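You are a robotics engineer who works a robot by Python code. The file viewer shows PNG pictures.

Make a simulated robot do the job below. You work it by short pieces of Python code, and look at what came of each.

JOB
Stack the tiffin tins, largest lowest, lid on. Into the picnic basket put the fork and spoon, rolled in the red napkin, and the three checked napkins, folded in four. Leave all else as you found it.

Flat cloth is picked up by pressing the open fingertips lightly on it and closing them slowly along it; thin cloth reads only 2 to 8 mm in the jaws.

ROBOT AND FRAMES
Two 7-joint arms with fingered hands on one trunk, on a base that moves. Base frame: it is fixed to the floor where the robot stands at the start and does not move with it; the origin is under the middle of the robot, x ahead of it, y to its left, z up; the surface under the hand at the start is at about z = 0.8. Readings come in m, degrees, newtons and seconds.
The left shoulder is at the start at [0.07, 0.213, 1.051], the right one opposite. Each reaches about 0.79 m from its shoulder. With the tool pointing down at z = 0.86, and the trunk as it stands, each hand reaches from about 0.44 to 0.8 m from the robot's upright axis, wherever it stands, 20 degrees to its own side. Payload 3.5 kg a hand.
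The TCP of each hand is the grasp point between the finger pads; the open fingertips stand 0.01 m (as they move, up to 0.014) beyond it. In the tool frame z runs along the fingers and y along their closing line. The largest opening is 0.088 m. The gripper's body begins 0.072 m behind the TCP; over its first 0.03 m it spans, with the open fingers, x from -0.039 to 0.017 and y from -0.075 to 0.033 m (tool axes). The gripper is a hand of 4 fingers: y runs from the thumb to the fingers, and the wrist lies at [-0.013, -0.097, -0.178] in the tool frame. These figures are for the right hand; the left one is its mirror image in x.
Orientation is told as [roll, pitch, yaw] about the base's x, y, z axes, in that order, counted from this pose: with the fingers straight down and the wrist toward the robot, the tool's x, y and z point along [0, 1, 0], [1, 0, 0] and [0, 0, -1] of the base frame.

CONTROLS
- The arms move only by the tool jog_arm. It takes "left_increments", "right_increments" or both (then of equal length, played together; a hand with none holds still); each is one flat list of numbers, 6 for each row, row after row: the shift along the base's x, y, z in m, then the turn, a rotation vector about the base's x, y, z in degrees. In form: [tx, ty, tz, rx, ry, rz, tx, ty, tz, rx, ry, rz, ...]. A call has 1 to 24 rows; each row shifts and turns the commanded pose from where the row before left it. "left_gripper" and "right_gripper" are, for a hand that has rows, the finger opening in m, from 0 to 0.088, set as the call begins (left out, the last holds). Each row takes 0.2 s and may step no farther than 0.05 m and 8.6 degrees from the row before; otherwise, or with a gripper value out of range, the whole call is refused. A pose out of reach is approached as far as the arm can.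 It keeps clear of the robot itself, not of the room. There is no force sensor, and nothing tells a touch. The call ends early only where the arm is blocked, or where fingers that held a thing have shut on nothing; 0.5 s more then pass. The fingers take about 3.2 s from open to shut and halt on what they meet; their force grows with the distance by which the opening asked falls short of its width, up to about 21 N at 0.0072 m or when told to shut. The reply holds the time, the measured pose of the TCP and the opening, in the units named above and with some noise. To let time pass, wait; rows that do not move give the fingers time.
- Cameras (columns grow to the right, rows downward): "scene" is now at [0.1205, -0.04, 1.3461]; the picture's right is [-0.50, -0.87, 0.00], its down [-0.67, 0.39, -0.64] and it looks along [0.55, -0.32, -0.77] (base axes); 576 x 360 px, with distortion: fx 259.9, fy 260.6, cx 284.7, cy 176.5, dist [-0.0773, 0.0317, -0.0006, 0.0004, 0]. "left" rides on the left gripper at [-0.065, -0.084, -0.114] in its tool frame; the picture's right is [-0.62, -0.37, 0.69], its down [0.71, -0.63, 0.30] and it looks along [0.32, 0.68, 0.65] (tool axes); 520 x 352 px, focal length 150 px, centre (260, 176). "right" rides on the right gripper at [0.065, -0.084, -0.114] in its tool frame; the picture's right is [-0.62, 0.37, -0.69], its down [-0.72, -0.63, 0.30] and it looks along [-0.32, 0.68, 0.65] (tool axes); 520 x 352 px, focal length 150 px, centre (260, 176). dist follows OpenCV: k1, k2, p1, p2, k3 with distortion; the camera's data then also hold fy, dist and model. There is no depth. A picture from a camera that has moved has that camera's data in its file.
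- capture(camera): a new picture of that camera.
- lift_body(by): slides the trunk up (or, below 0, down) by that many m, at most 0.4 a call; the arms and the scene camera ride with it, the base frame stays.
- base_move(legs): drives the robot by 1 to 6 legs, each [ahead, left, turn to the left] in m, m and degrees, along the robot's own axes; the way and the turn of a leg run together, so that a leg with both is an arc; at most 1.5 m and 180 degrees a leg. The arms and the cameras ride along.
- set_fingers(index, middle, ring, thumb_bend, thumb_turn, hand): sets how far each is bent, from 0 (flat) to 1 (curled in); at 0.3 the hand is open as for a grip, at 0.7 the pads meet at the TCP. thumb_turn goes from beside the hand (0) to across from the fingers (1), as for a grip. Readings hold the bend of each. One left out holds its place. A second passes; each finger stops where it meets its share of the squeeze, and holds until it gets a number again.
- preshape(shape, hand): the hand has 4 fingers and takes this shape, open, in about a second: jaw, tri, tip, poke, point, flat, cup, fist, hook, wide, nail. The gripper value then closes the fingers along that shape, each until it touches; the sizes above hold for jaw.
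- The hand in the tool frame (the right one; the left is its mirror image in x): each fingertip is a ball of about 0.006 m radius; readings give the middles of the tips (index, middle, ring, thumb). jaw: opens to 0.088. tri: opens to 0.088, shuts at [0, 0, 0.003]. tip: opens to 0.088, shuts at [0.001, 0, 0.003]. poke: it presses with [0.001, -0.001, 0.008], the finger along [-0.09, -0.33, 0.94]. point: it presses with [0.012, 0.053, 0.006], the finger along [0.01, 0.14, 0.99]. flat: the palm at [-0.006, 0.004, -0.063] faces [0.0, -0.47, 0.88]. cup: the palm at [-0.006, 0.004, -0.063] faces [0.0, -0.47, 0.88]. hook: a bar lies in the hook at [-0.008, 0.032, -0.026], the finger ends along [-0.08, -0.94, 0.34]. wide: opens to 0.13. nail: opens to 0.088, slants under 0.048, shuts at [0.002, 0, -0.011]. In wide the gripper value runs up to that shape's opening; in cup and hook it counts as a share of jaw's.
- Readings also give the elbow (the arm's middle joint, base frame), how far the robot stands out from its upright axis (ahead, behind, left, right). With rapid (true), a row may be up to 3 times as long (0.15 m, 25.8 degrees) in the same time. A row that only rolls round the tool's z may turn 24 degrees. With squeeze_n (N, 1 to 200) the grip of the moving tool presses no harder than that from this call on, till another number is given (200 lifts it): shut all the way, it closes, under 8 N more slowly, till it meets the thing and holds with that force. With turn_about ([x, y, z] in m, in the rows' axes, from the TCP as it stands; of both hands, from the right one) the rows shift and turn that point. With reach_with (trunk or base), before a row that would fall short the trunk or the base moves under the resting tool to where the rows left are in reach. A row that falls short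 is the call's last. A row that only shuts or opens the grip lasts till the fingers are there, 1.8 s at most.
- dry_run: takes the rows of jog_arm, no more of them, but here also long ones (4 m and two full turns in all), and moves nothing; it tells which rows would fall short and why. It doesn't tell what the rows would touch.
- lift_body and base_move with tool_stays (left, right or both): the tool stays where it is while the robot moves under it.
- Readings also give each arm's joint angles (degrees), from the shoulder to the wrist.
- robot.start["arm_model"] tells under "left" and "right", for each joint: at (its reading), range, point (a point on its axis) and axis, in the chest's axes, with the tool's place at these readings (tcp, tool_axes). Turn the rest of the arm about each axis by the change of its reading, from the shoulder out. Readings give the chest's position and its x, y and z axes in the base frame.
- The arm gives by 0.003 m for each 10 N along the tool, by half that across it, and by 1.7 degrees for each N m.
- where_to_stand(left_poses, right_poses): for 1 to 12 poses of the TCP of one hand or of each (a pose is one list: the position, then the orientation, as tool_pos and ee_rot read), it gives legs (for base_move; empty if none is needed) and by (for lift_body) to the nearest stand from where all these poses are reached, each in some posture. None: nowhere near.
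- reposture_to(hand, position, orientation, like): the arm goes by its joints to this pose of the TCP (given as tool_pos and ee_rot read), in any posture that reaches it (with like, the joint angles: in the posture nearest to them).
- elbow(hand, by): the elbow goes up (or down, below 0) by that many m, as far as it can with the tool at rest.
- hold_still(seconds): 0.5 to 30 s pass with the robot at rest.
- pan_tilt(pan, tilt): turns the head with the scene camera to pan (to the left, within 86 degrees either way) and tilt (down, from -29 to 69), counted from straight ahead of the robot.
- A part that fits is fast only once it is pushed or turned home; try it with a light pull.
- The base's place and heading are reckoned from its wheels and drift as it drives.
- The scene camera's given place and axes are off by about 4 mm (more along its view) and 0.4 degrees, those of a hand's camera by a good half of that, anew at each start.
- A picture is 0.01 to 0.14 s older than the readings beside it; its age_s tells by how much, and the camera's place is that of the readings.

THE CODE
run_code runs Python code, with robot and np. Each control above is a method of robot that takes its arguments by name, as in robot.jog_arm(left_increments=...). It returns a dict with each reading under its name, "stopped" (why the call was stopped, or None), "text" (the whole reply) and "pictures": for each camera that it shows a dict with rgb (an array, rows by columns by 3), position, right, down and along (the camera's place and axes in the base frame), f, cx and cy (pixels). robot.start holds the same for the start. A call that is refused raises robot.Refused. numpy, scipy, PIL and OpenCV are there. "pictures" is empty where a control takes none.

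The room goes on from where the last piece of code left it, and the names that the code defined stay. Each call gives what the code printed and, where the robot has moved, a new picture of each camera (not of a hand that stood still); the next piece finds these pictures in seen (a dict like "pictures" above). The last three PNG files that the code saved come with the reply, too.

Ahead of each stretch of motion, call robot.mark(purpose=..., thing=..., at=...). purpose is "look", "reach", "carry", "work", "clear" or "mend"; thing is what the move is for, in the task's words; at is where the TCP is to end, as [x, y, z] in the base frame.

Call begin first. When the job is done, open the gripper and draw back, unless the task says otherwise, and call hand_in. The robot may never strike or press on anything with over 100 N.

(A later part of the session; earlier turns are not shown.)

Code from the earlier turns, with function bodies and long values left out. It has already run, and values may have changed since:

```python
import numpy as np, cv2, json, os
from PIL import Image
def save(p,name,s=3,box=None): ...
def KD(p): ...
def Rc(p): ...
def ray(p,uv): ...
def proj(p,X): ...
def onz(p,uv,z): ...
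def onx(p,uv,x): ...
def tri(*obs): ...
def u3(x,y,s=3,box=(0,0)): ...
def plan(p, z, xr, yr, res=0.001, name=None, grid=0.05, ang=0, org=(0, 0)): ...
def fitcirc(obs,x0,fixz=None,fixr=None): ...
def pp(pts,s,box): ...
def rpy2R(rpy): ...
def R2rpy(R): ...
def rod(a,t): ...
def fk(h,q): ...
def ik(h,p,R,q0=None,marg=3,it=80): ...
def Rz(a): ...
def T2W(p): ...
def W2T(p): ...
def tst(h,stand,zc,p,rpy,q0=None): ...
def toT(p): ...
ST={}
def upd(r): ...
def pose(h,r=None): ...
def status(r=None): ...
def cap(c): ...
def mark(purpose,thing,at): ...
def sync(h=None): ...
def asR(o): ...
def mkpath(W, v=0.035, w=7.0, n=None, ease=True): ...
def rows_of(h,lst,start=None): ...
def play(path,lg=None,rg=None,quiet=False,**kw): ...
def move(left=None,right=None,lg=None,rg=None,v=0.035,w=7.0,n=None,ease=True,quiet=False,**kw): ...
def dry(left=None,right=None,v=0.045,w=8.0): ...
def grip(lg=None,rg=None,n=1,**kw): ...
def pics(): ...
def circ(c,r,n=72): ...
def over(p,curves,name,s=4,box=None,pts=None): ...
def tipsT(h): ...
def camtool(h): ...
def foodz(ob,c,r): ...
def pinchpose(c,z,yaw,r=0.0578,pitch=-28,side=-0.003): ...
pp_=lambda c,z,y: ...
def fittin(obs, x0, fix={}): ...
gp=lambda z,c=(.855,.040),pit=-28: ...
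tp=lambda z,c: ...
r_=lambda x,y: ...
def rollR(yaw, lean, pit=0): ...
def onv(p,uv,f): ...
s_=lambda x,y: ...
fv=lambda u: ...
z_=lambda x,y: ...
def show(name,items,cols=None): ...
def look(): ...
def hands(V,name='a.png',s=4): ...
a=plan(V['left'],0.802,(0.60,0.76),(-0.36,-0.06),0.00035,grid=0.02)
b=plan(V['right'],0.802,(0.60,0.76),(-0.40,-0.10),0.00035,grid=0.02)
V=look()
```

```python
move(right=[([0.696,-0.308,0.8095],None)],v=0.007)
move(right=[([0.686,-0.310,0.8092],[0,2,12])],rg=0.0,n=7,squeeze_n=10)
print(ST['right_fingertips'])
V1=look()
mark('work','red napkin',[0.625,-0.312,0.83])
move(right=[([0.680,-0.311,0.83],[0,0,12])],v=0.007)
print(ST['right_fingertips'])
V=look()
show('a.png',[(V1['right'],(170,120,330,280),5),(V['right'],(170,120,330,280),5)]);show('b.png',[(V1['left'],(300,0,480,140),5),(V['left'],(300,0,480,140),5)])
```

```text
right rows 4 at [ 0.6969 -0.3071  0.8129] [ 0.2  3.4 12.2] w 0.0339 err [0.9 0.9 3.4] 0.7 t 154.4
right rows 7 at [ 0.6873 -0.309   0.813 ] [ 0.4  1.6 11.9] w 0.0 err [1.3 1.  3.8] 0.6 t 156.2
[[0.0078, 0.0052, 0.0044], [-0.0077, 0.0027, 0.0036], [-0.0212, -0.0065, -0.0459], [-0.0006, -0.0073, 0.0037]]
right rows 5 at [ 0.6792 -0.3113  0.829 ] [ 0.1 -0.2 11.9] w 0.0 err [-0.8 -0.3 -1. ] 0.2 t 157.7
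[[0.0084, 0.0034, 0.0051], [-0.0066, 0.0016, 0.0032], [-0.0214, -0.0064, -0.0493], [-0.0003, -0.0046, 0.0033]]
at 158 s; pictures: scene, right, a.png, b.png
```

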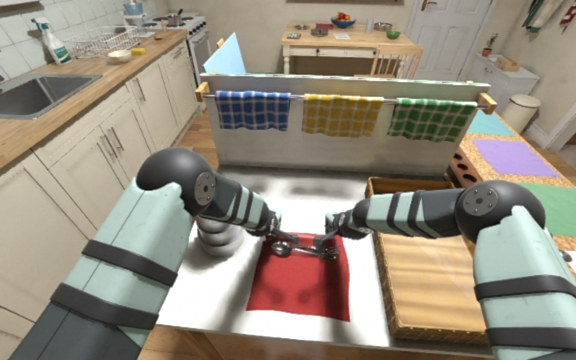

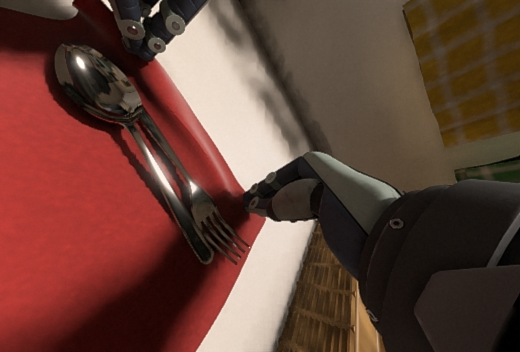

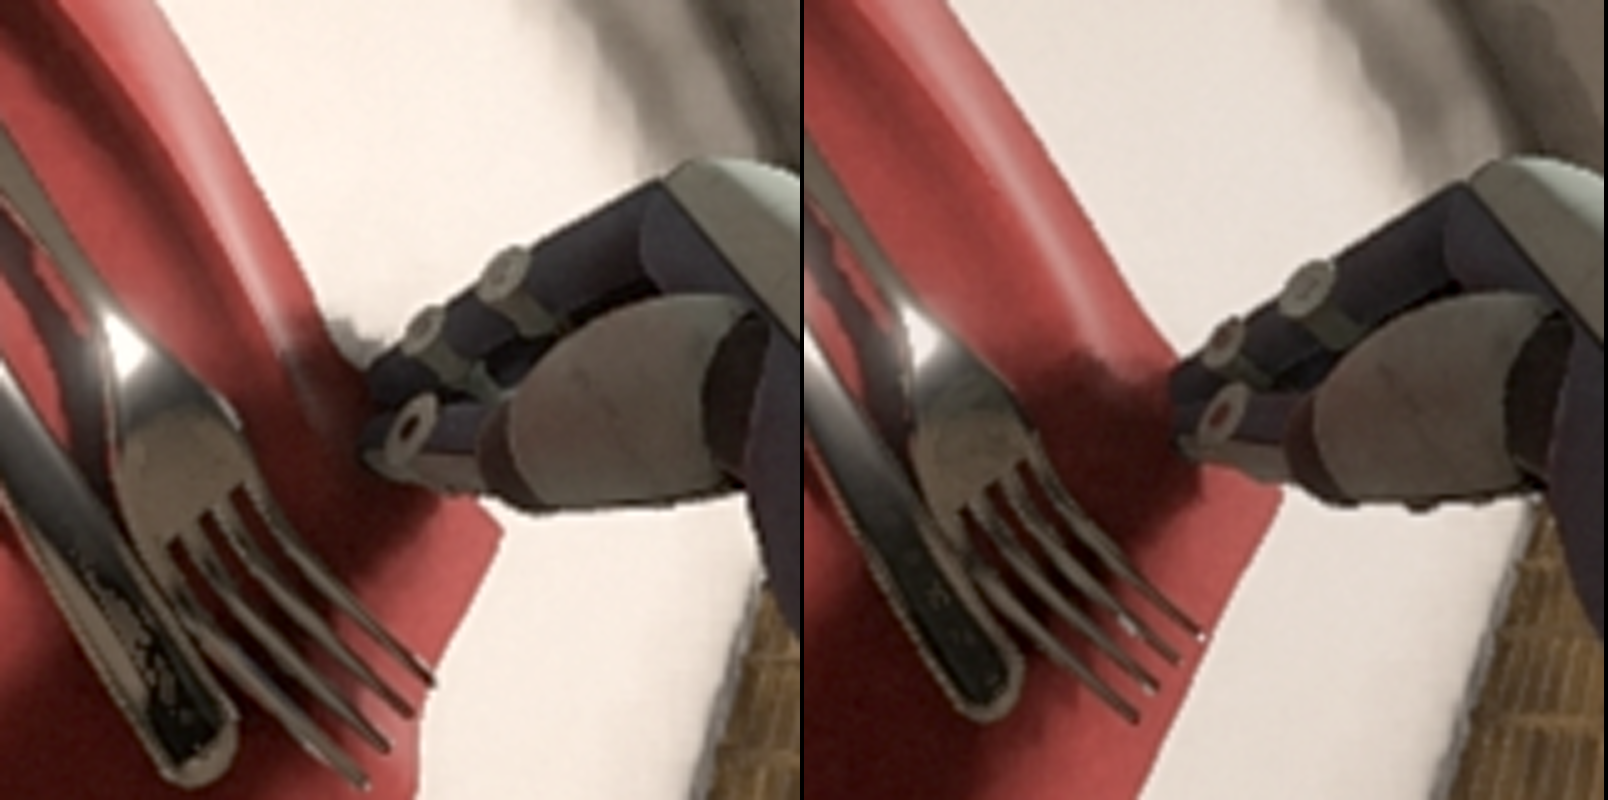

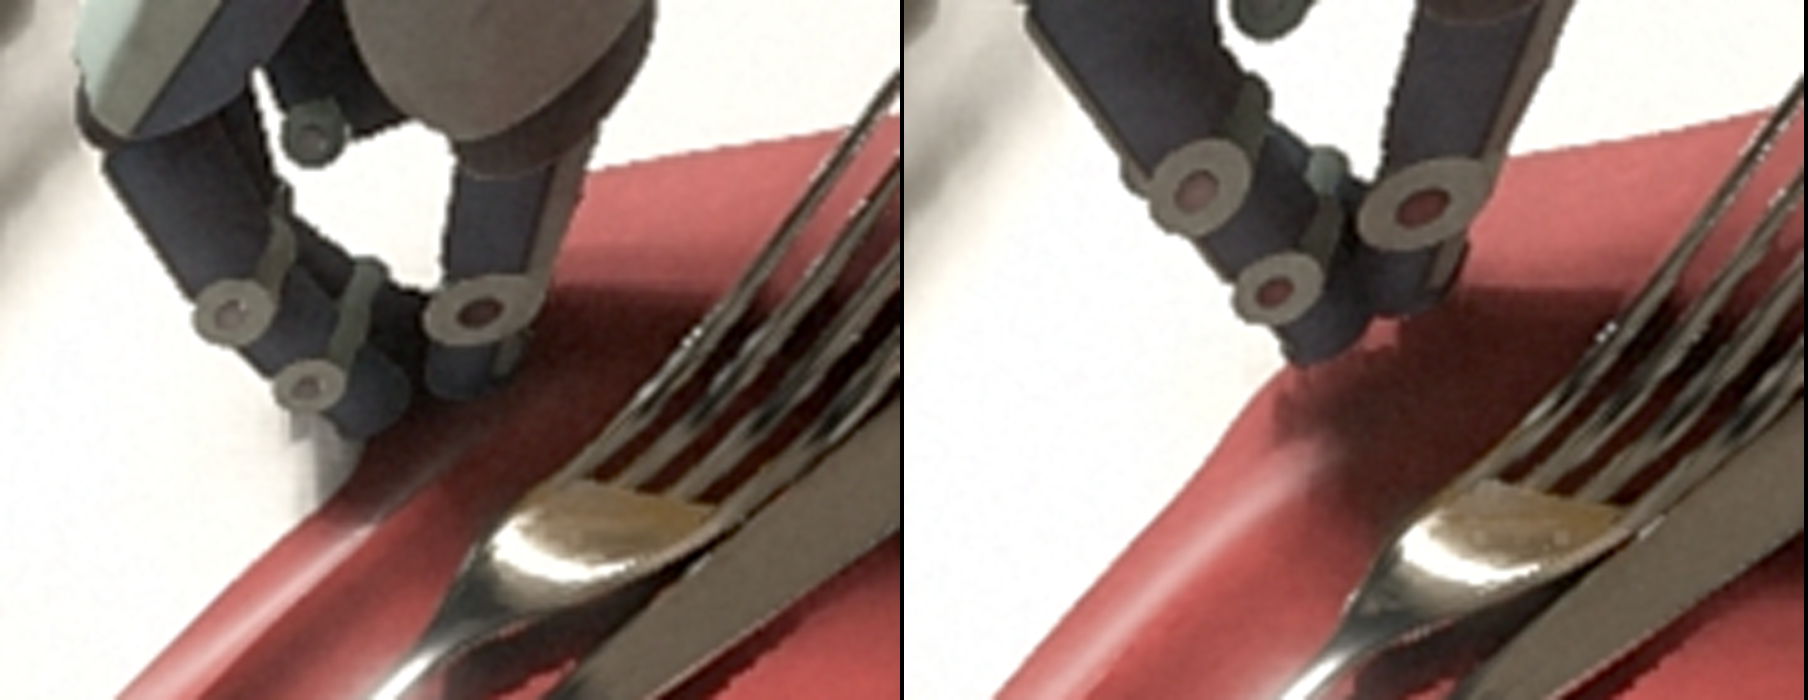

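```python
V=look()
mark('mend','red napkin',[0.694,-0.30,0.81])
move(right=[([0.694,-0.298,0.824],[0,1.0,14])],rg=0.038,n=5,squeeze_n=200)
V0=look();print(tipsT('right'))
b=plan(V0['right'],0.802,(0.62,0.74),(-0.38,-0.20),0.0002,grid=0.01);Image.fromarray(b).save('c.png')
move(right=[([0.694,-0.298,0.8085],None)],v=0.007);print(tipsT('right'))
V1=look();show('a.png',[(V1['right'],(170,120,330,280),5),(V1['left'],(280,0,480,160),5)])
```

```text
right rows 5 at [ 0.6936 -0.2981  0.8235] [ 0.3  0.9 13.8] w 0.0378 err [-0.4 -0.1 -0.5] 0.4 t 161.0
[[ 0.7163 -0.2851  0.8191]
 [ 0.7192 -0.2987  0.8208]
 [ 0.6932 -0.3201  0.8707]
 [ 0.6686 -0.3038  0.821 ]]
right rows 4 at [ 0.6949 -0.2971  0.8121] [ 0.3  0.4 13.7] w 0.0378 err [0.9 0.9 3.6] 0.7 t 162.2
[[ 0.7163 -0.285   0.8087]
 [ 0.7205 -0.2978  0.8096]
 [ 0.694  -0.3192  0.8592]
 [ 0.6699 -0.3028  0.8094]]
at 162 s; pictures: scene, right, c.png, a.png
```

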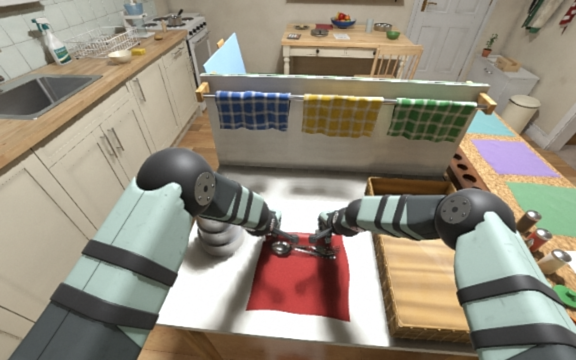

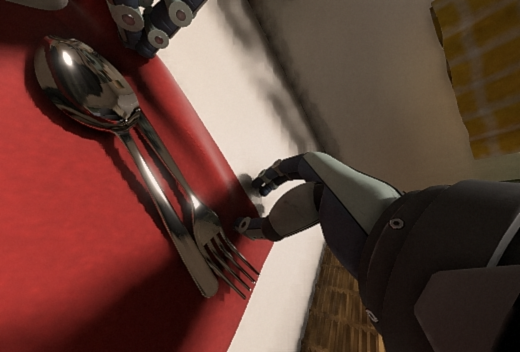

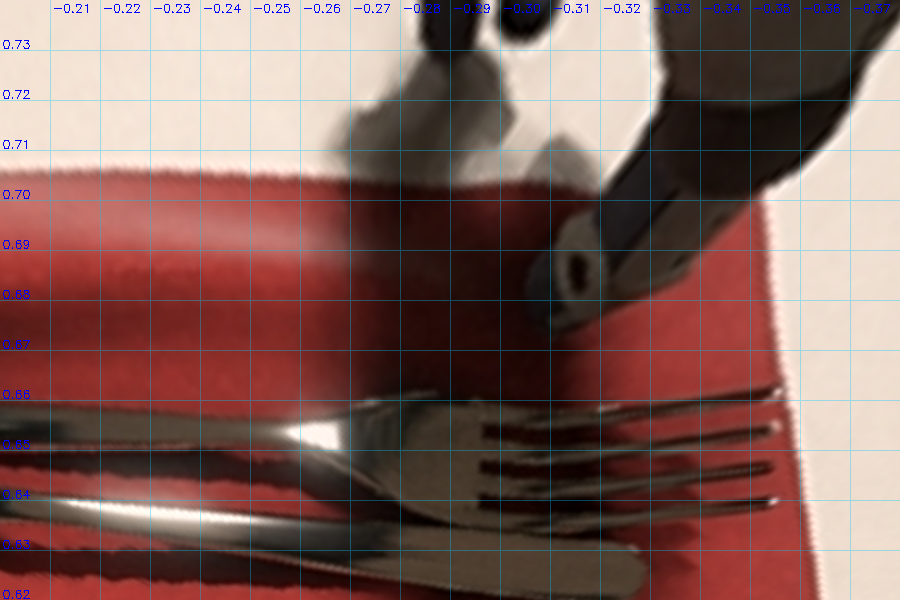

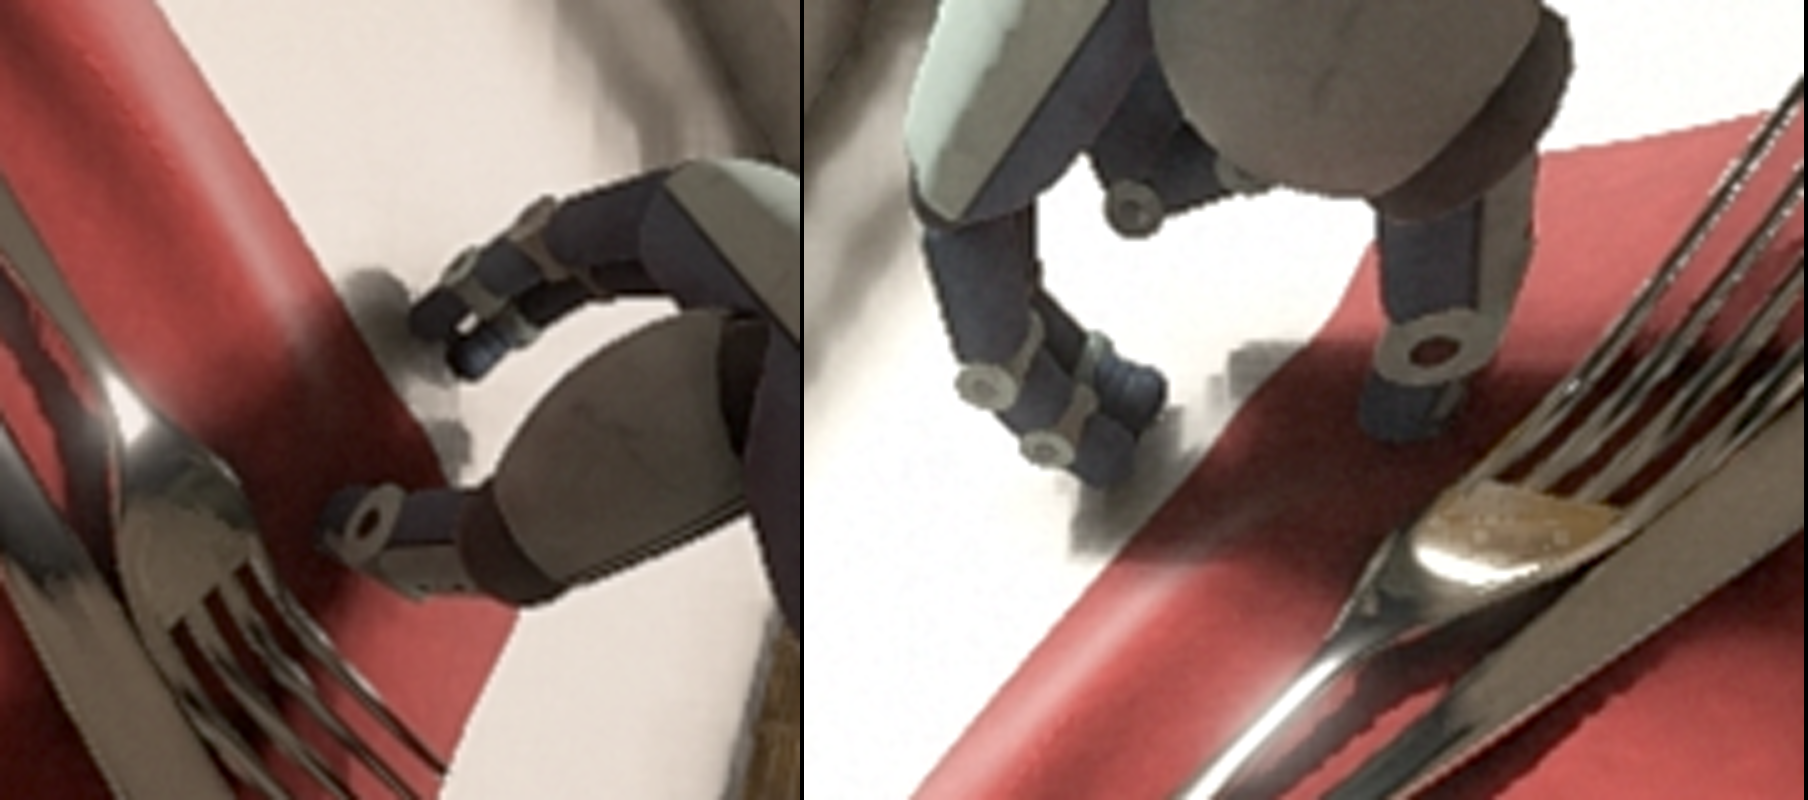

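```python
move(right=[([0.6825,-0.301,0.8088],None)],rg=0.014,n=4,ease=False,squeeze_n=10);print(tipsT('right'))
V1=look()
move(right=[([0.6765,-0.3025,0.8092],None)],rg=0.0,n=3,ease=False);print(tipsT('right'),ST['right_fingertips'])
V2=look()
show('a.png',[(V1['right'],(170,120,330,280),5),(V2['right'],(170,120,330,280),5)]);show('b.png',[(V1['left'],(300,0,480,140),5),(V2['left'],(300,0,480,140),5)])
```

```text
right rows 4 at [ 0.6836 -0.3002  0.8103] [ 0.1  0.6 14.1] w 0.0171 err [1.1 0.8 1.5] 0.4 t 163.5
[[ 0.6918 -0.2913  0.8079]
 [ 0.696  -0.304   0.8094]
 [ 0.6836 -0.3224  0.861 ]
 [ 0.6803 -0.3003  0.8122]]
right rows 3 at [ 0.6776 -0.3013  0.8108] [ 0.1  0.6 14.1] w 0.0073 err [1.1 1.2 1.6] 0.4 t 164.6
[[ 0.6823 -0.2932  0.8086]
 [ 0.6832 -0.3076  0.81  ]
 [ 0.6804 -0.3229  0.8663]
 [ 0.6775 -0.3003  0.8123]] [[0.0067, 0.0066, 0.0021], [-0.0075, 0.0039, 0.0007], [-0.0216, -0.0031, -0.0555], [0.001, 0.0002, -0.0015]]
at 165 s; pictures: scene, right, a.png, b.png
```

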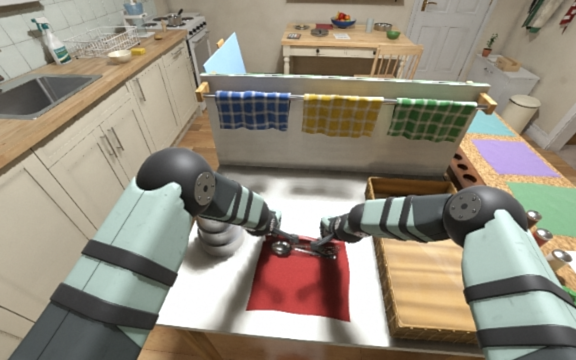

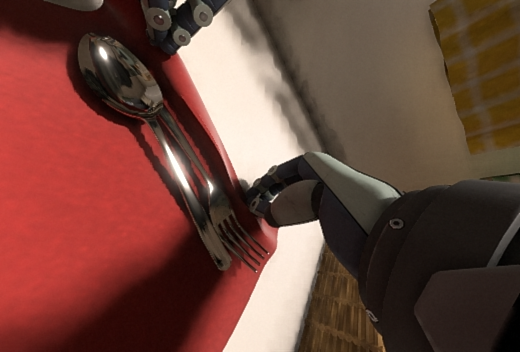

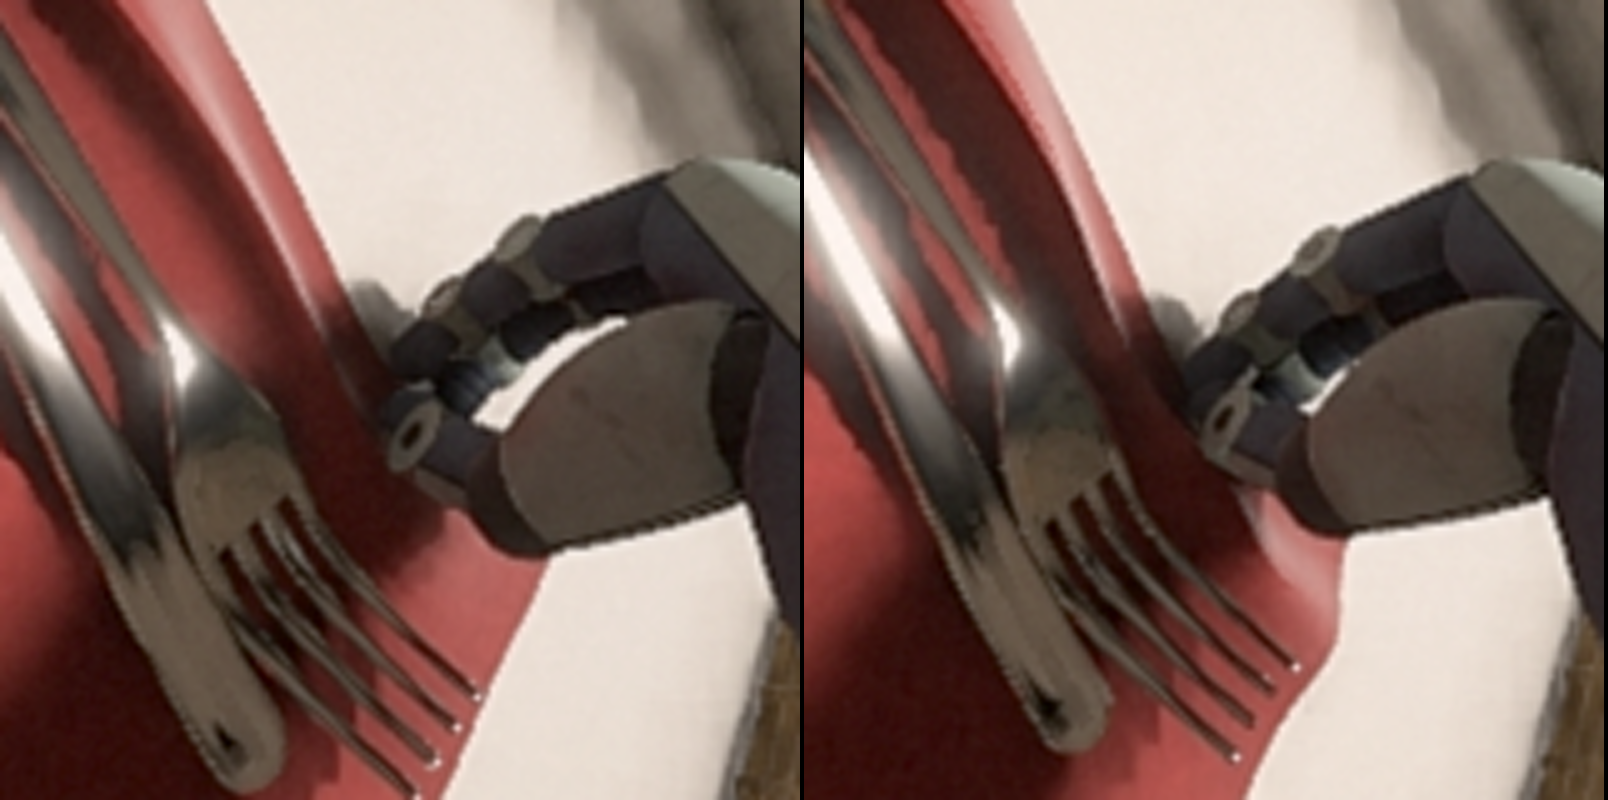

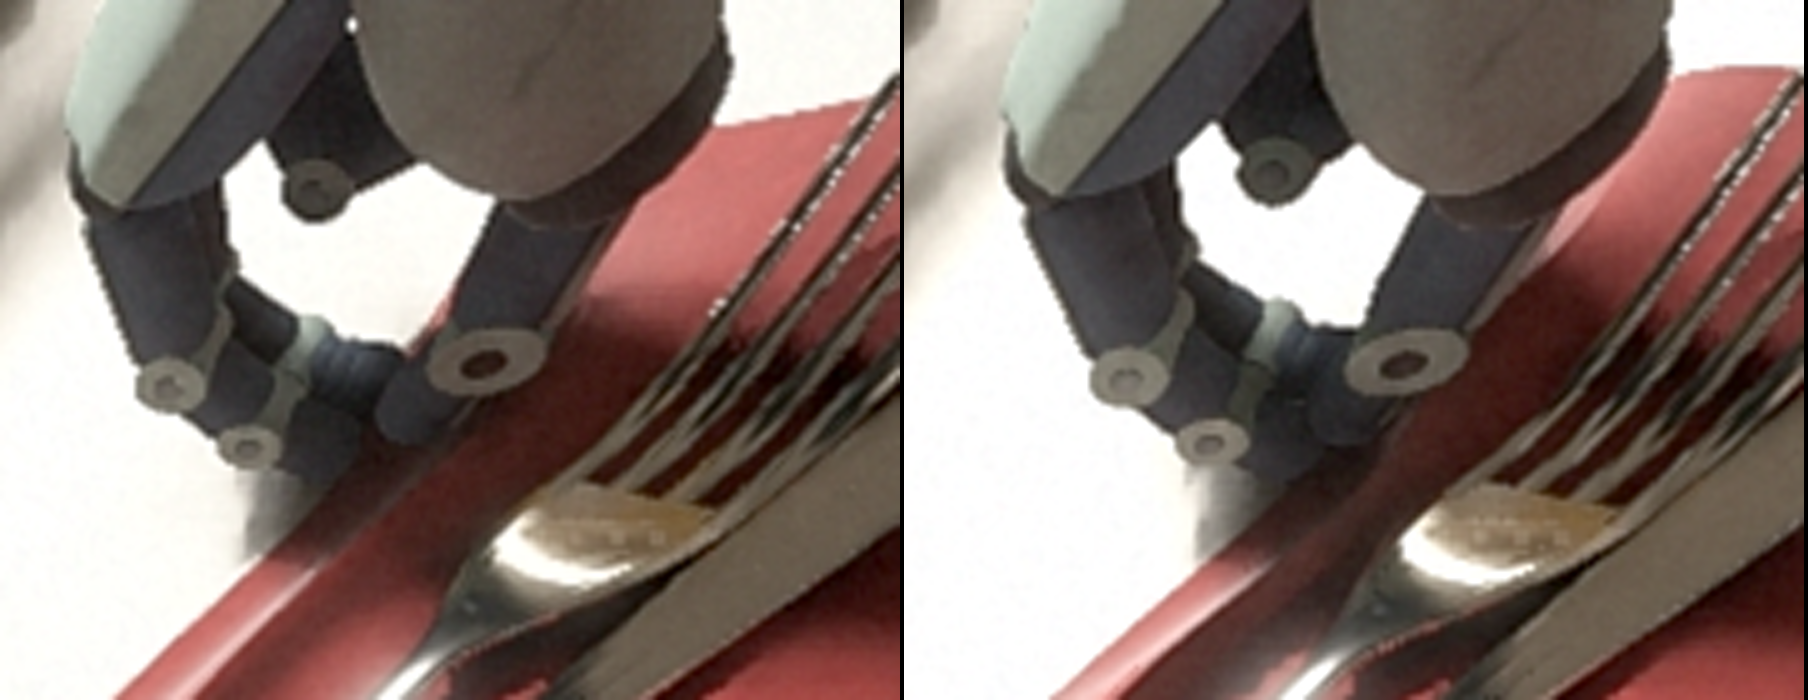

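```python
move(right=[([0.684,-0.301,0.823],None),([0.692,-0.300,0.824],[0,0.3,14])],rg=0.034,n=6,squeeze_n=200)
V0=look();print(tipsT('right'))
move(right=[([0.692,-0.300,0.8108],None)],v=0.006);print(tipsT('right'))
V1=look();show('a.png',[(V1['right'],(170,120,330,280),5),(V1['left'],(280,0,480,160),5)])
b=plan(V0['right'],0.802,(0.62,0.74),(-0.38,-0.20),0.0002,grid=0.01);Image.fromarray(b).save('c.png')
```

```text
right rows 6 at [ 0.6917 -0.2999  0.8239] [ 0.   0.5 14.2] w 0.035 err [-0.3  0.1 -0.1] 0.3 t 166.4
[[ 0.7122 -0.2881  0.8198]
 [ 0.7155 -0.3016  0.8207]
 [ 0.6905 -0.3212  0.87  ]
 [ 0.6679 -0.3063  0.8224]]
right rows 4 at [ 0.6918 -0.2992  0.8122] [ 0.   0.3 14.2] w 0.035 err [-0.2  0.8  1.4] 0.2 t 167.6
[[ 0.7123 -0.2873  0.8082]
 [ 0.7156 -0.3008  0.8091]
 [ 0.6904 -0.3205  0.8582]
 [ 0.6679 -0.3056  0.8106]]
at 168 s; pictures: scene, right, a.png, c.png
```

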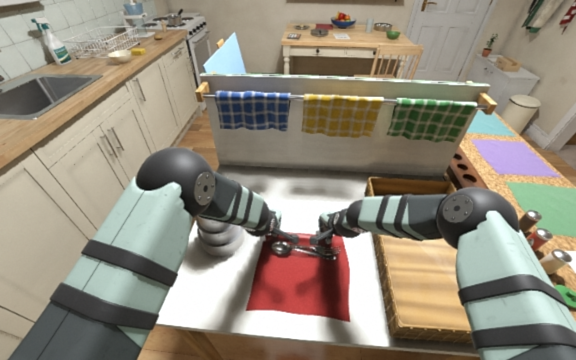

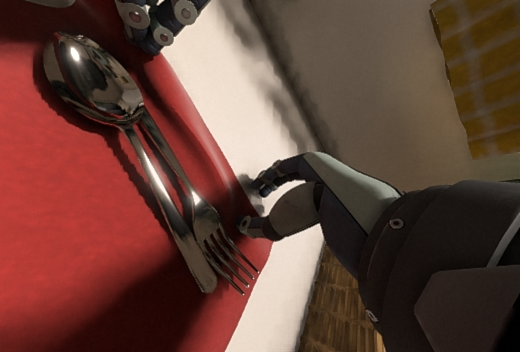

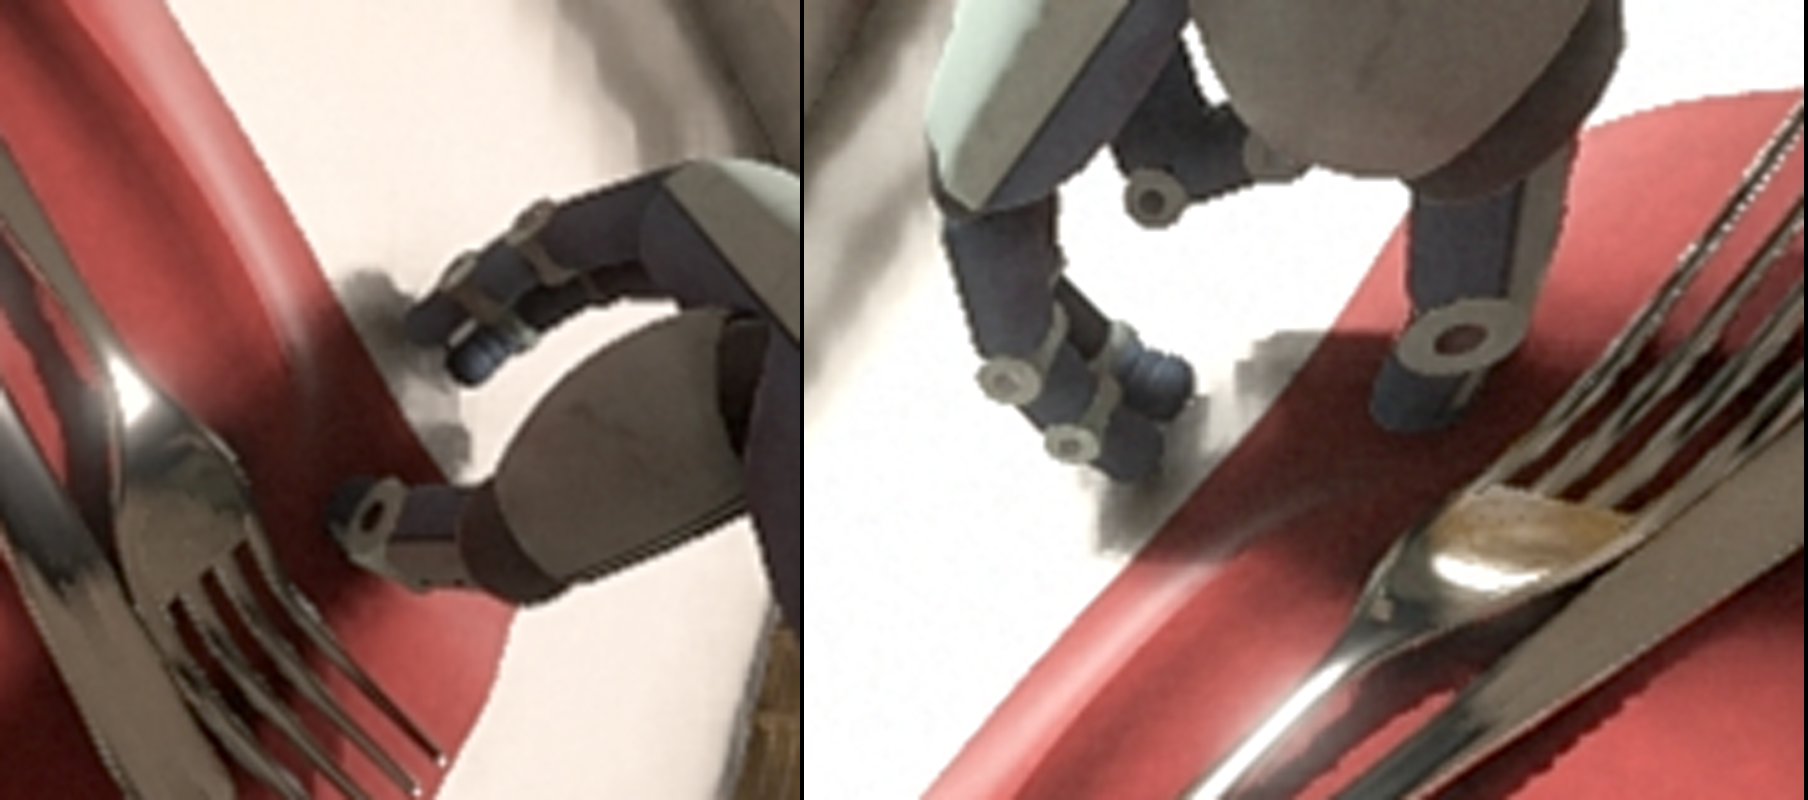

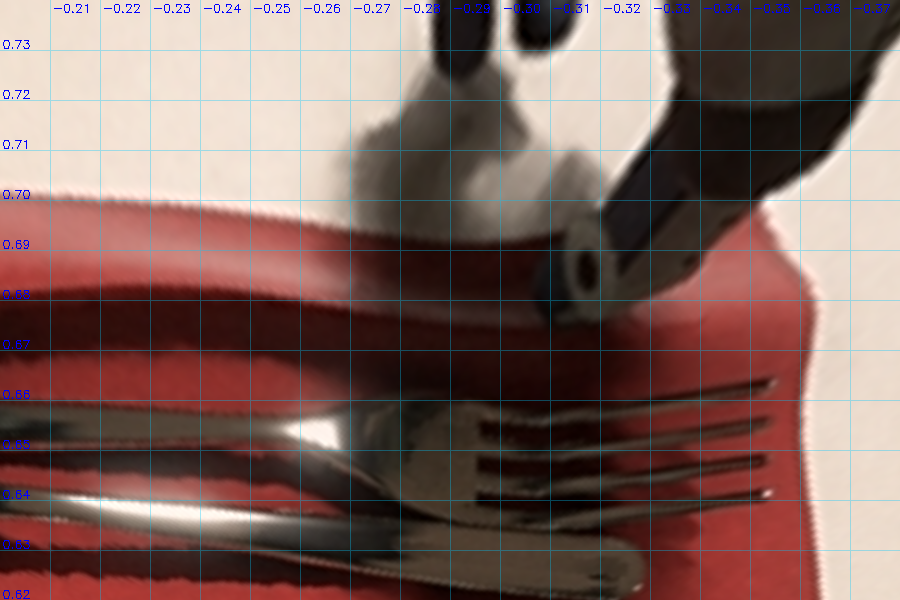

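```python
move(right=[([0.690,-0.3005,0.8103],[0,-1.2,14])],rg=0.0,n=8,squeeze_n=10);print(tipsT('right'),ST['right_fingertips'])
V1=look()
show('a.png',[(V1['right'],(170,120,330,280),5),(V1['left'],(280,0,480,160),5)])
```

```text
right rows 8 at [ 0.6913 -0.2993  0.8135] [ 0.2 -1.2 14.1] w 0.0 err [1.3 1.2 3.2] 0.2 t 169.6
[[ 0.6886 -0.2911  0.8101]
 [ 0.6964 -0.3045  0.8098]
 [ 0.6888 -0.321   0.8593]
 [ 0.6768 -0.3045  0.8101]] [[0.0086, -0.0007, 0.0034], [-0.0063, 0.0036, 0.0038], [-0.0203, -0.0068, -0.046], [-0.0015, -0.0154, 0.0031]]
at 170 s; pictures: scene, right, a.png
```

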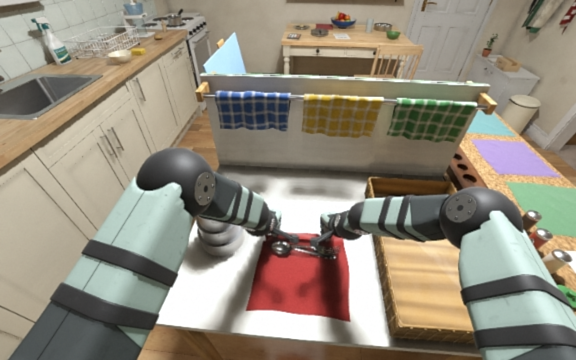

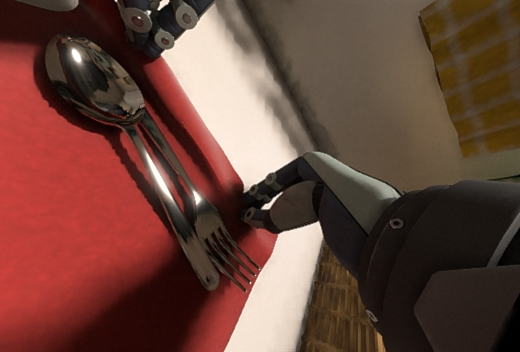

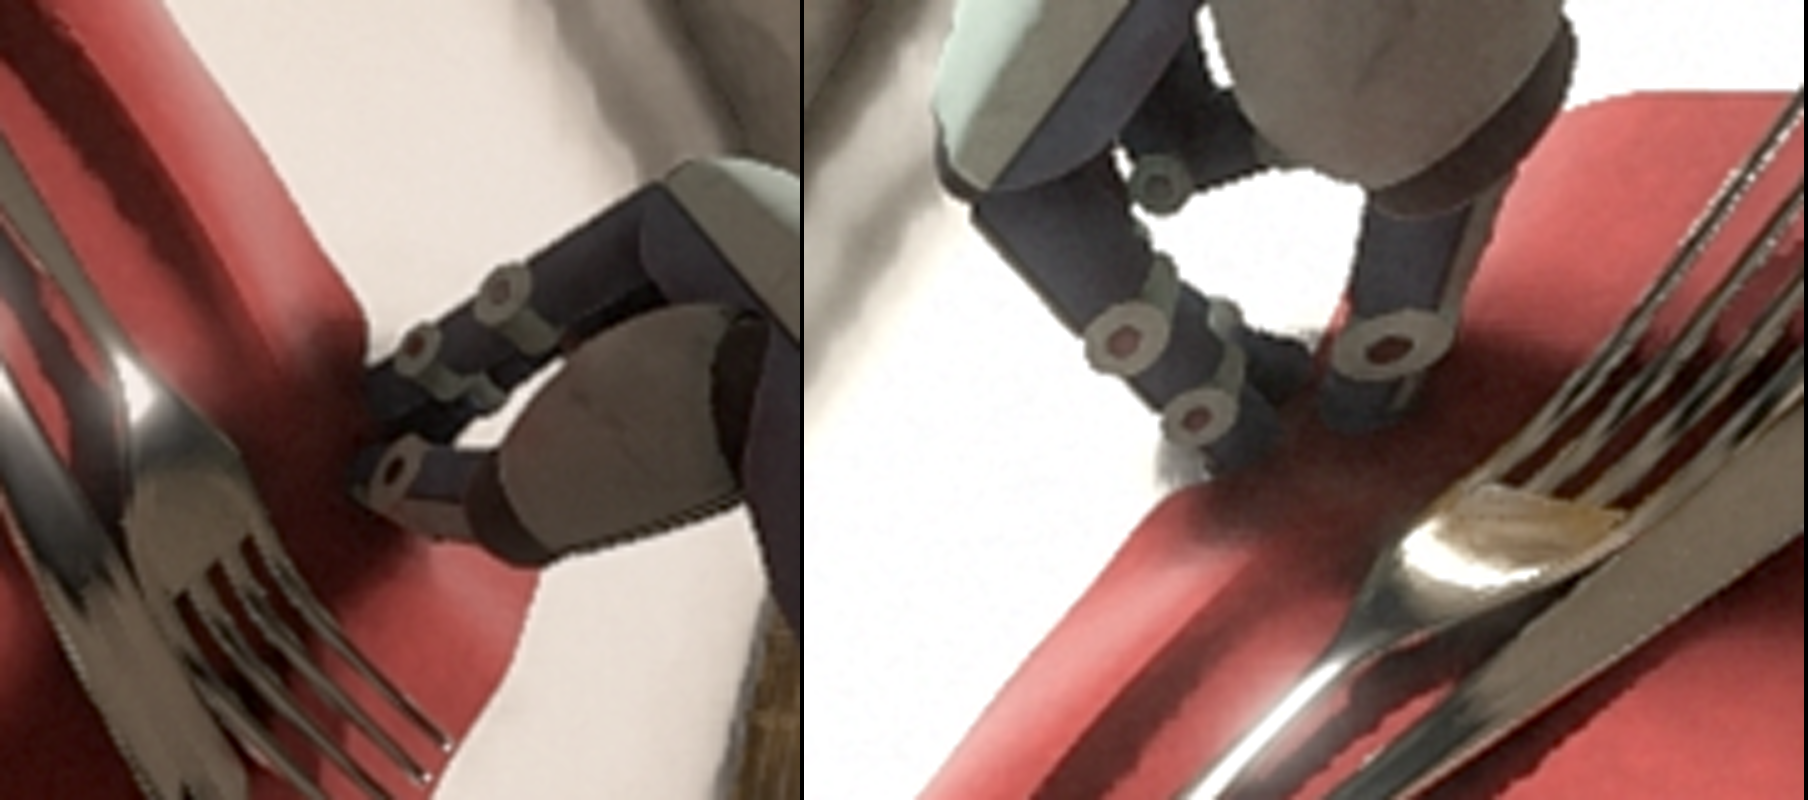

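```python
move(right=[([0.688,-0.3005,0.8125],None)],rg=0.0,n=4,squeeze_n=200);print(ST['right_fingertips'])
V1=look()
mark('work','red napkin',[0.66,-0.302,0.87])
move(right=[([0.680,-0.302,0.831],None)],v=0.006);print(ST['right_fingertips'])
V2=look()
show('a.png',[(V1['right'],(170,120,330,280),5),(V2['right'],(170,120,330,280),5)]);show('b.png',[(V1['left'],(300,0,480,140),5),(V2['left'],(300,0,480,140),5)])
```

```text
right rows 4 at [ 0.6872 -0.2999  0.812 ] [ 0.2 -1.  14.1] w 0.0 err [-0.8  0.6 -0.5] 0.3 t 171.4
[[0.007, -0.0027, 0.0021], [-0.0073, -0.0015, 0.0022], [-0.0218, -0.0038, -0.0548], [-0.0003, -0.0008, 0.0003]]
right rows 5 at [ 0.679  -0.3017  0.8302] [ 0.2 -1.  14.1] w 0.0003 err [-1.   0.3 -0.8] 0.3 t 172.9
[[0.0079, 0.0007, 0.0035], [-0.0076, 0.0003, 0.0031], [-0.0212, -0.005, -0.0531], [-0.0002, -0.0032, -0.0001]]
at 173 s; pictures: scene, right, a.png, b.png
```

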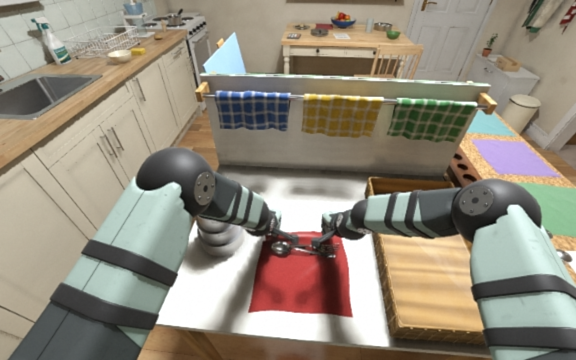

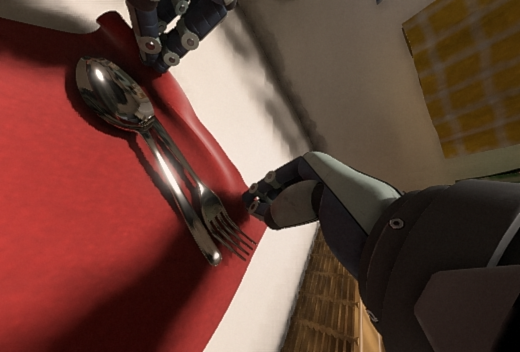

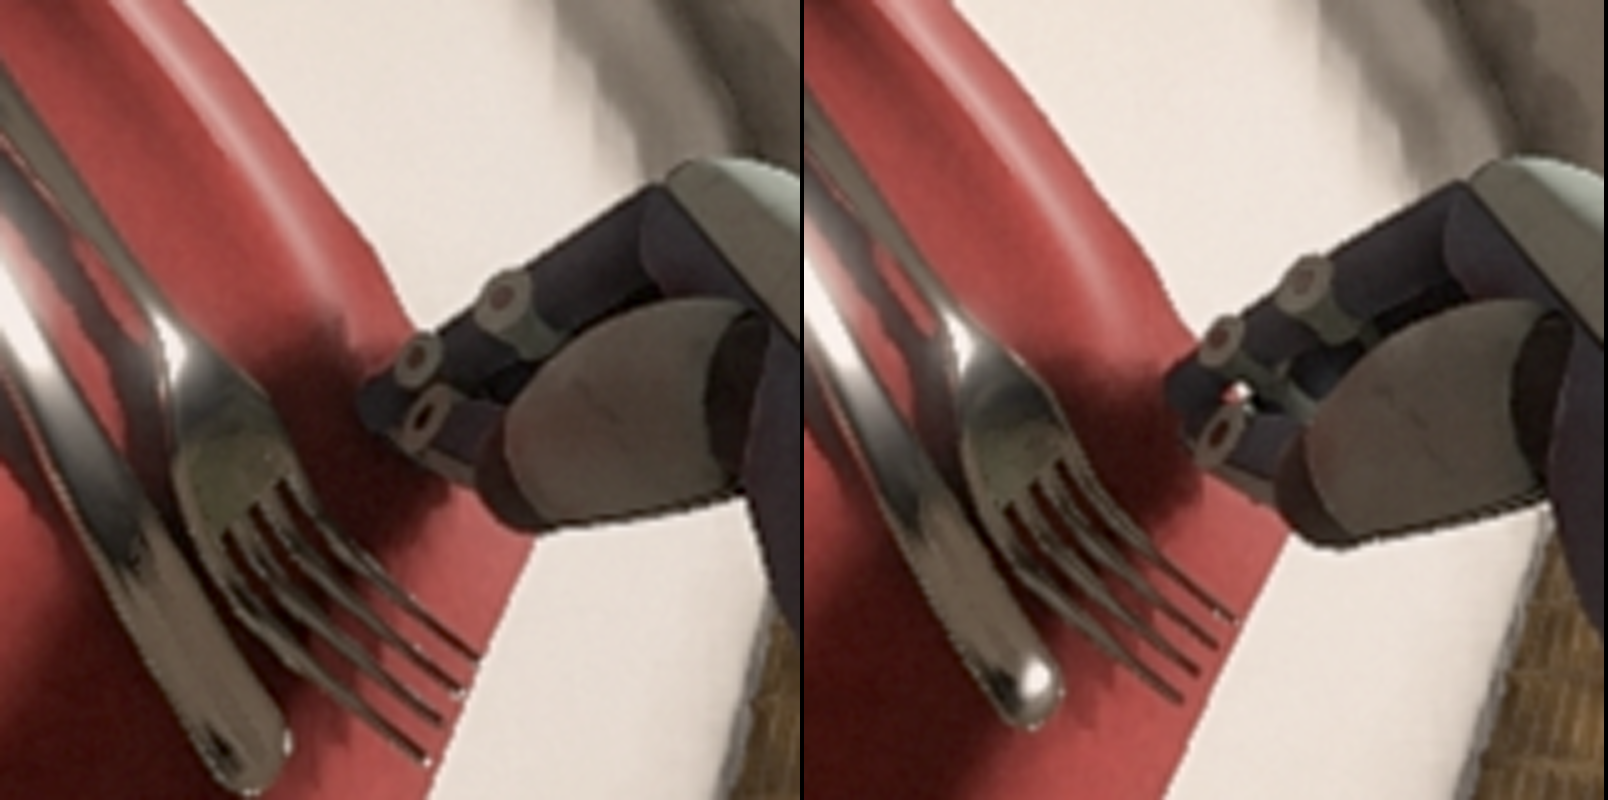

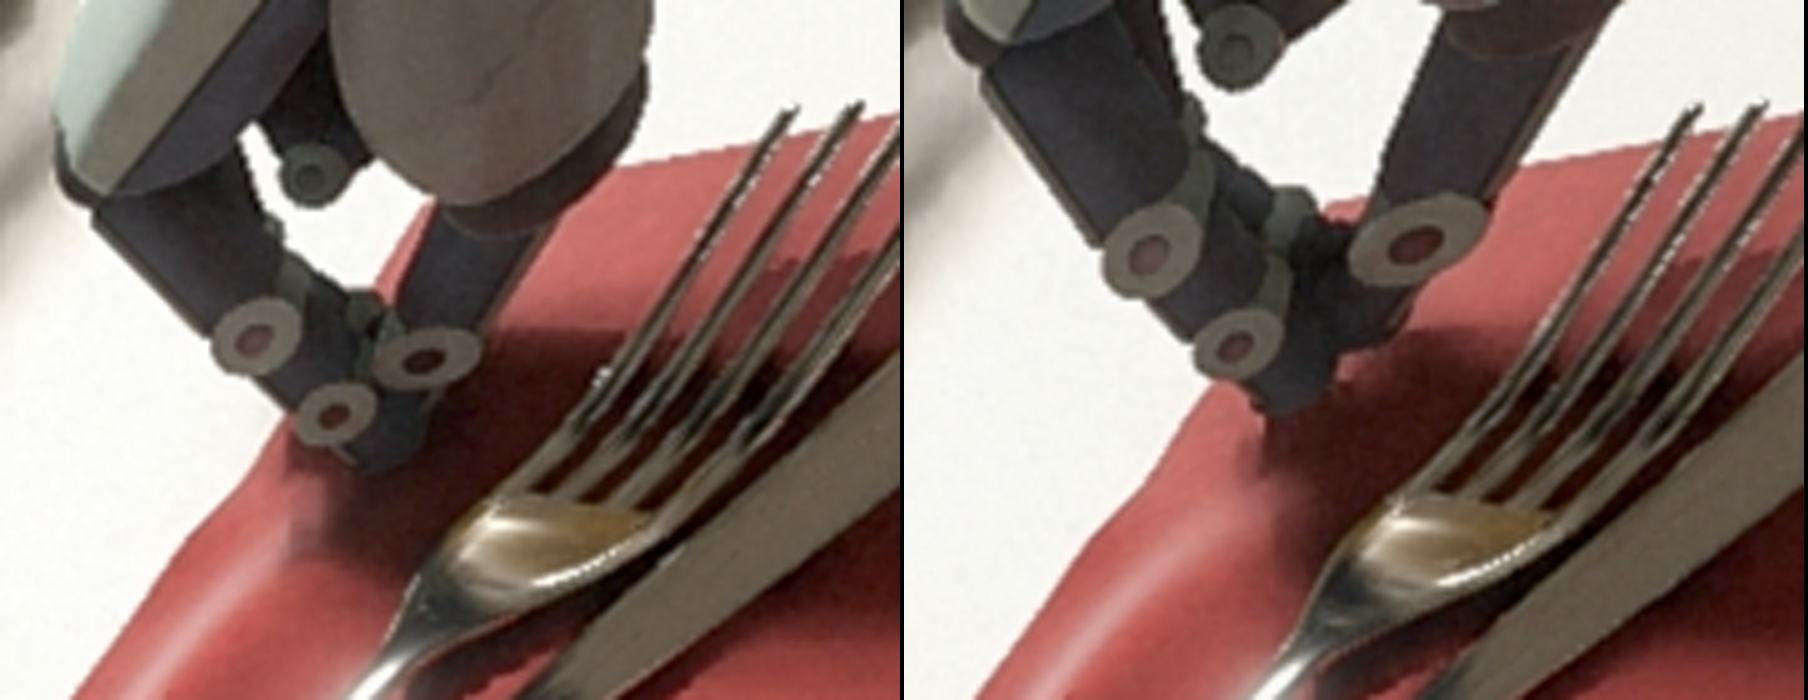

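```python
a=plan(V2['left'],0.802,(0.60,0.76),(-0.36,-0.06),0.0003,grid=0.02);b=plan(V2['right'],0.802,(0.60,0.76),(-0.40,-0.10),0.0003,grid=0.02)
Image.fromarray(np.vstack([a,b])).save('a.png');show('b.png',[(V2['right'],(60,0,290,270),5)])
```

```text
Traceback (most recent call last):
  File "code78", line 3, in <module>
    Image.fromarray(np.vstack([a,b])).save('a.png');show('b.png',[(V2['right'],(60,0,290,270),5)])
                    ~~~~~~~~~^^^^^^^
ValueError: all the input array dimensions except for the concatenation axis must match exactly, but along dimension 1, the array at index 0 has size 1000 and the array at index 1 has size 1001
at 173 s; pictures: none, as the robot has not moved
```

```python
V=look()
status()
import inspect
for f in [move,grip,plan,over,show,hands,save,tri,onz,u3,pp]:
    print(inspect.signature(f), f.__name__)
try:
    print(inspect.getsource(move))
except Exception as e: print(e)
plan(V['scene'],0.802,(0.40,0.80),(-0.45,0.0),0.0005,'p1.png',True)
```

```text
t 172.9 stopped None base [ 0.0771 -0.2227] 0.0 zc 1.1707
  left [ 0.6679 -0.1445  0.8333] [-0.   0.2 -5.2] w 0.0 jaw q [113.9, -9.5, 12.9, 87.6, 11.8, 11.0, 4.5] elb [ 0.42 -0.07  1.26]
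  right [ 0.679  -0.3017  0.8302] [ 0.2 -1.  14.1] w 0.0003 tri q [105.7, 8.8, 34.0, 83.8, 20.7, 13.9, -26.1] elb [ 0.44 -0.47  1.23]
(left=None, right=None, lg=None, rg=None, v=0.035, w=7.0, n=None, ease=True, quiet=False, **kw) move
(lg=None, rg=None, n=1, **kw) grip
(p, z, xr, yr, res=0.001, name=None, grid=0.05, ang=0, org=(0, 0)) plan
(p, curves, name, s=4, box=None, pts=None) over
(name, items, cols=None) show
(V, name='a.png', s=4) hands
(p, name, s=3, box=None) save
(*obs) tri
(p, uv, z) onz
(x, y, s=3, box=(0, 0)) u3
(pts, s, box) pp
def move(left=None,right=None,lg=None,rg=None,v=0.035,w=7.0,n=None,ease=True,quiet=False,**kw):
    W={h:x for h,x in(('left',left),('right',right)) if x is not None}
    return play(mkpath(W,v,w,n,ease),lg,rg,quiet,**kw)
at 173 s; pictures: p1.png
```

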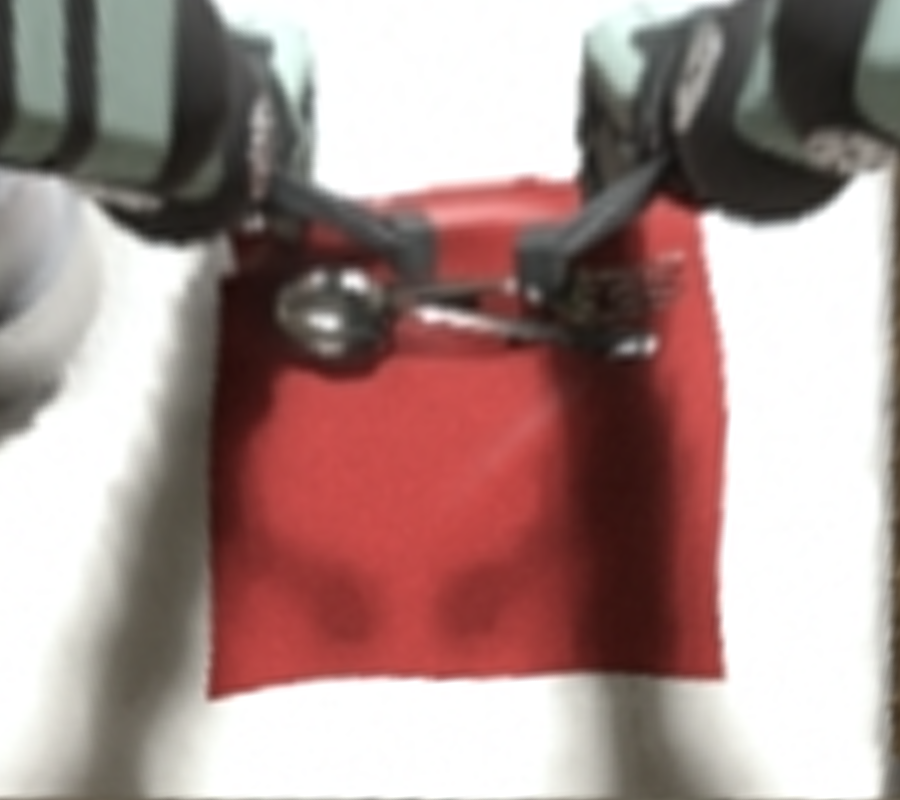

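```python
save(V['right'],'r.png',3)
save(V['left'],'l.png',3)
save(V['scene'],'s.png',3)
print(tipsT('right'));print(tipsT('left'))
```

```text
[[ 0.6778 -0.2939  0.8267]
 [ 0.6812 -0.309   0.8271]
 [ 0.6784 -0.3239  0.8831]
 [ 0.6759 -0.3027  0.8302]]
[[ 0.6669 -0.15    0.8304]
 [ 0.6708 -0.135   0.8295]
 [ 0.6694 -0.1211  0.8332]
 [ 0.6642 -0.1434  0.8306]]
at 173 s; pictures: r.png, l.png, s.png
```

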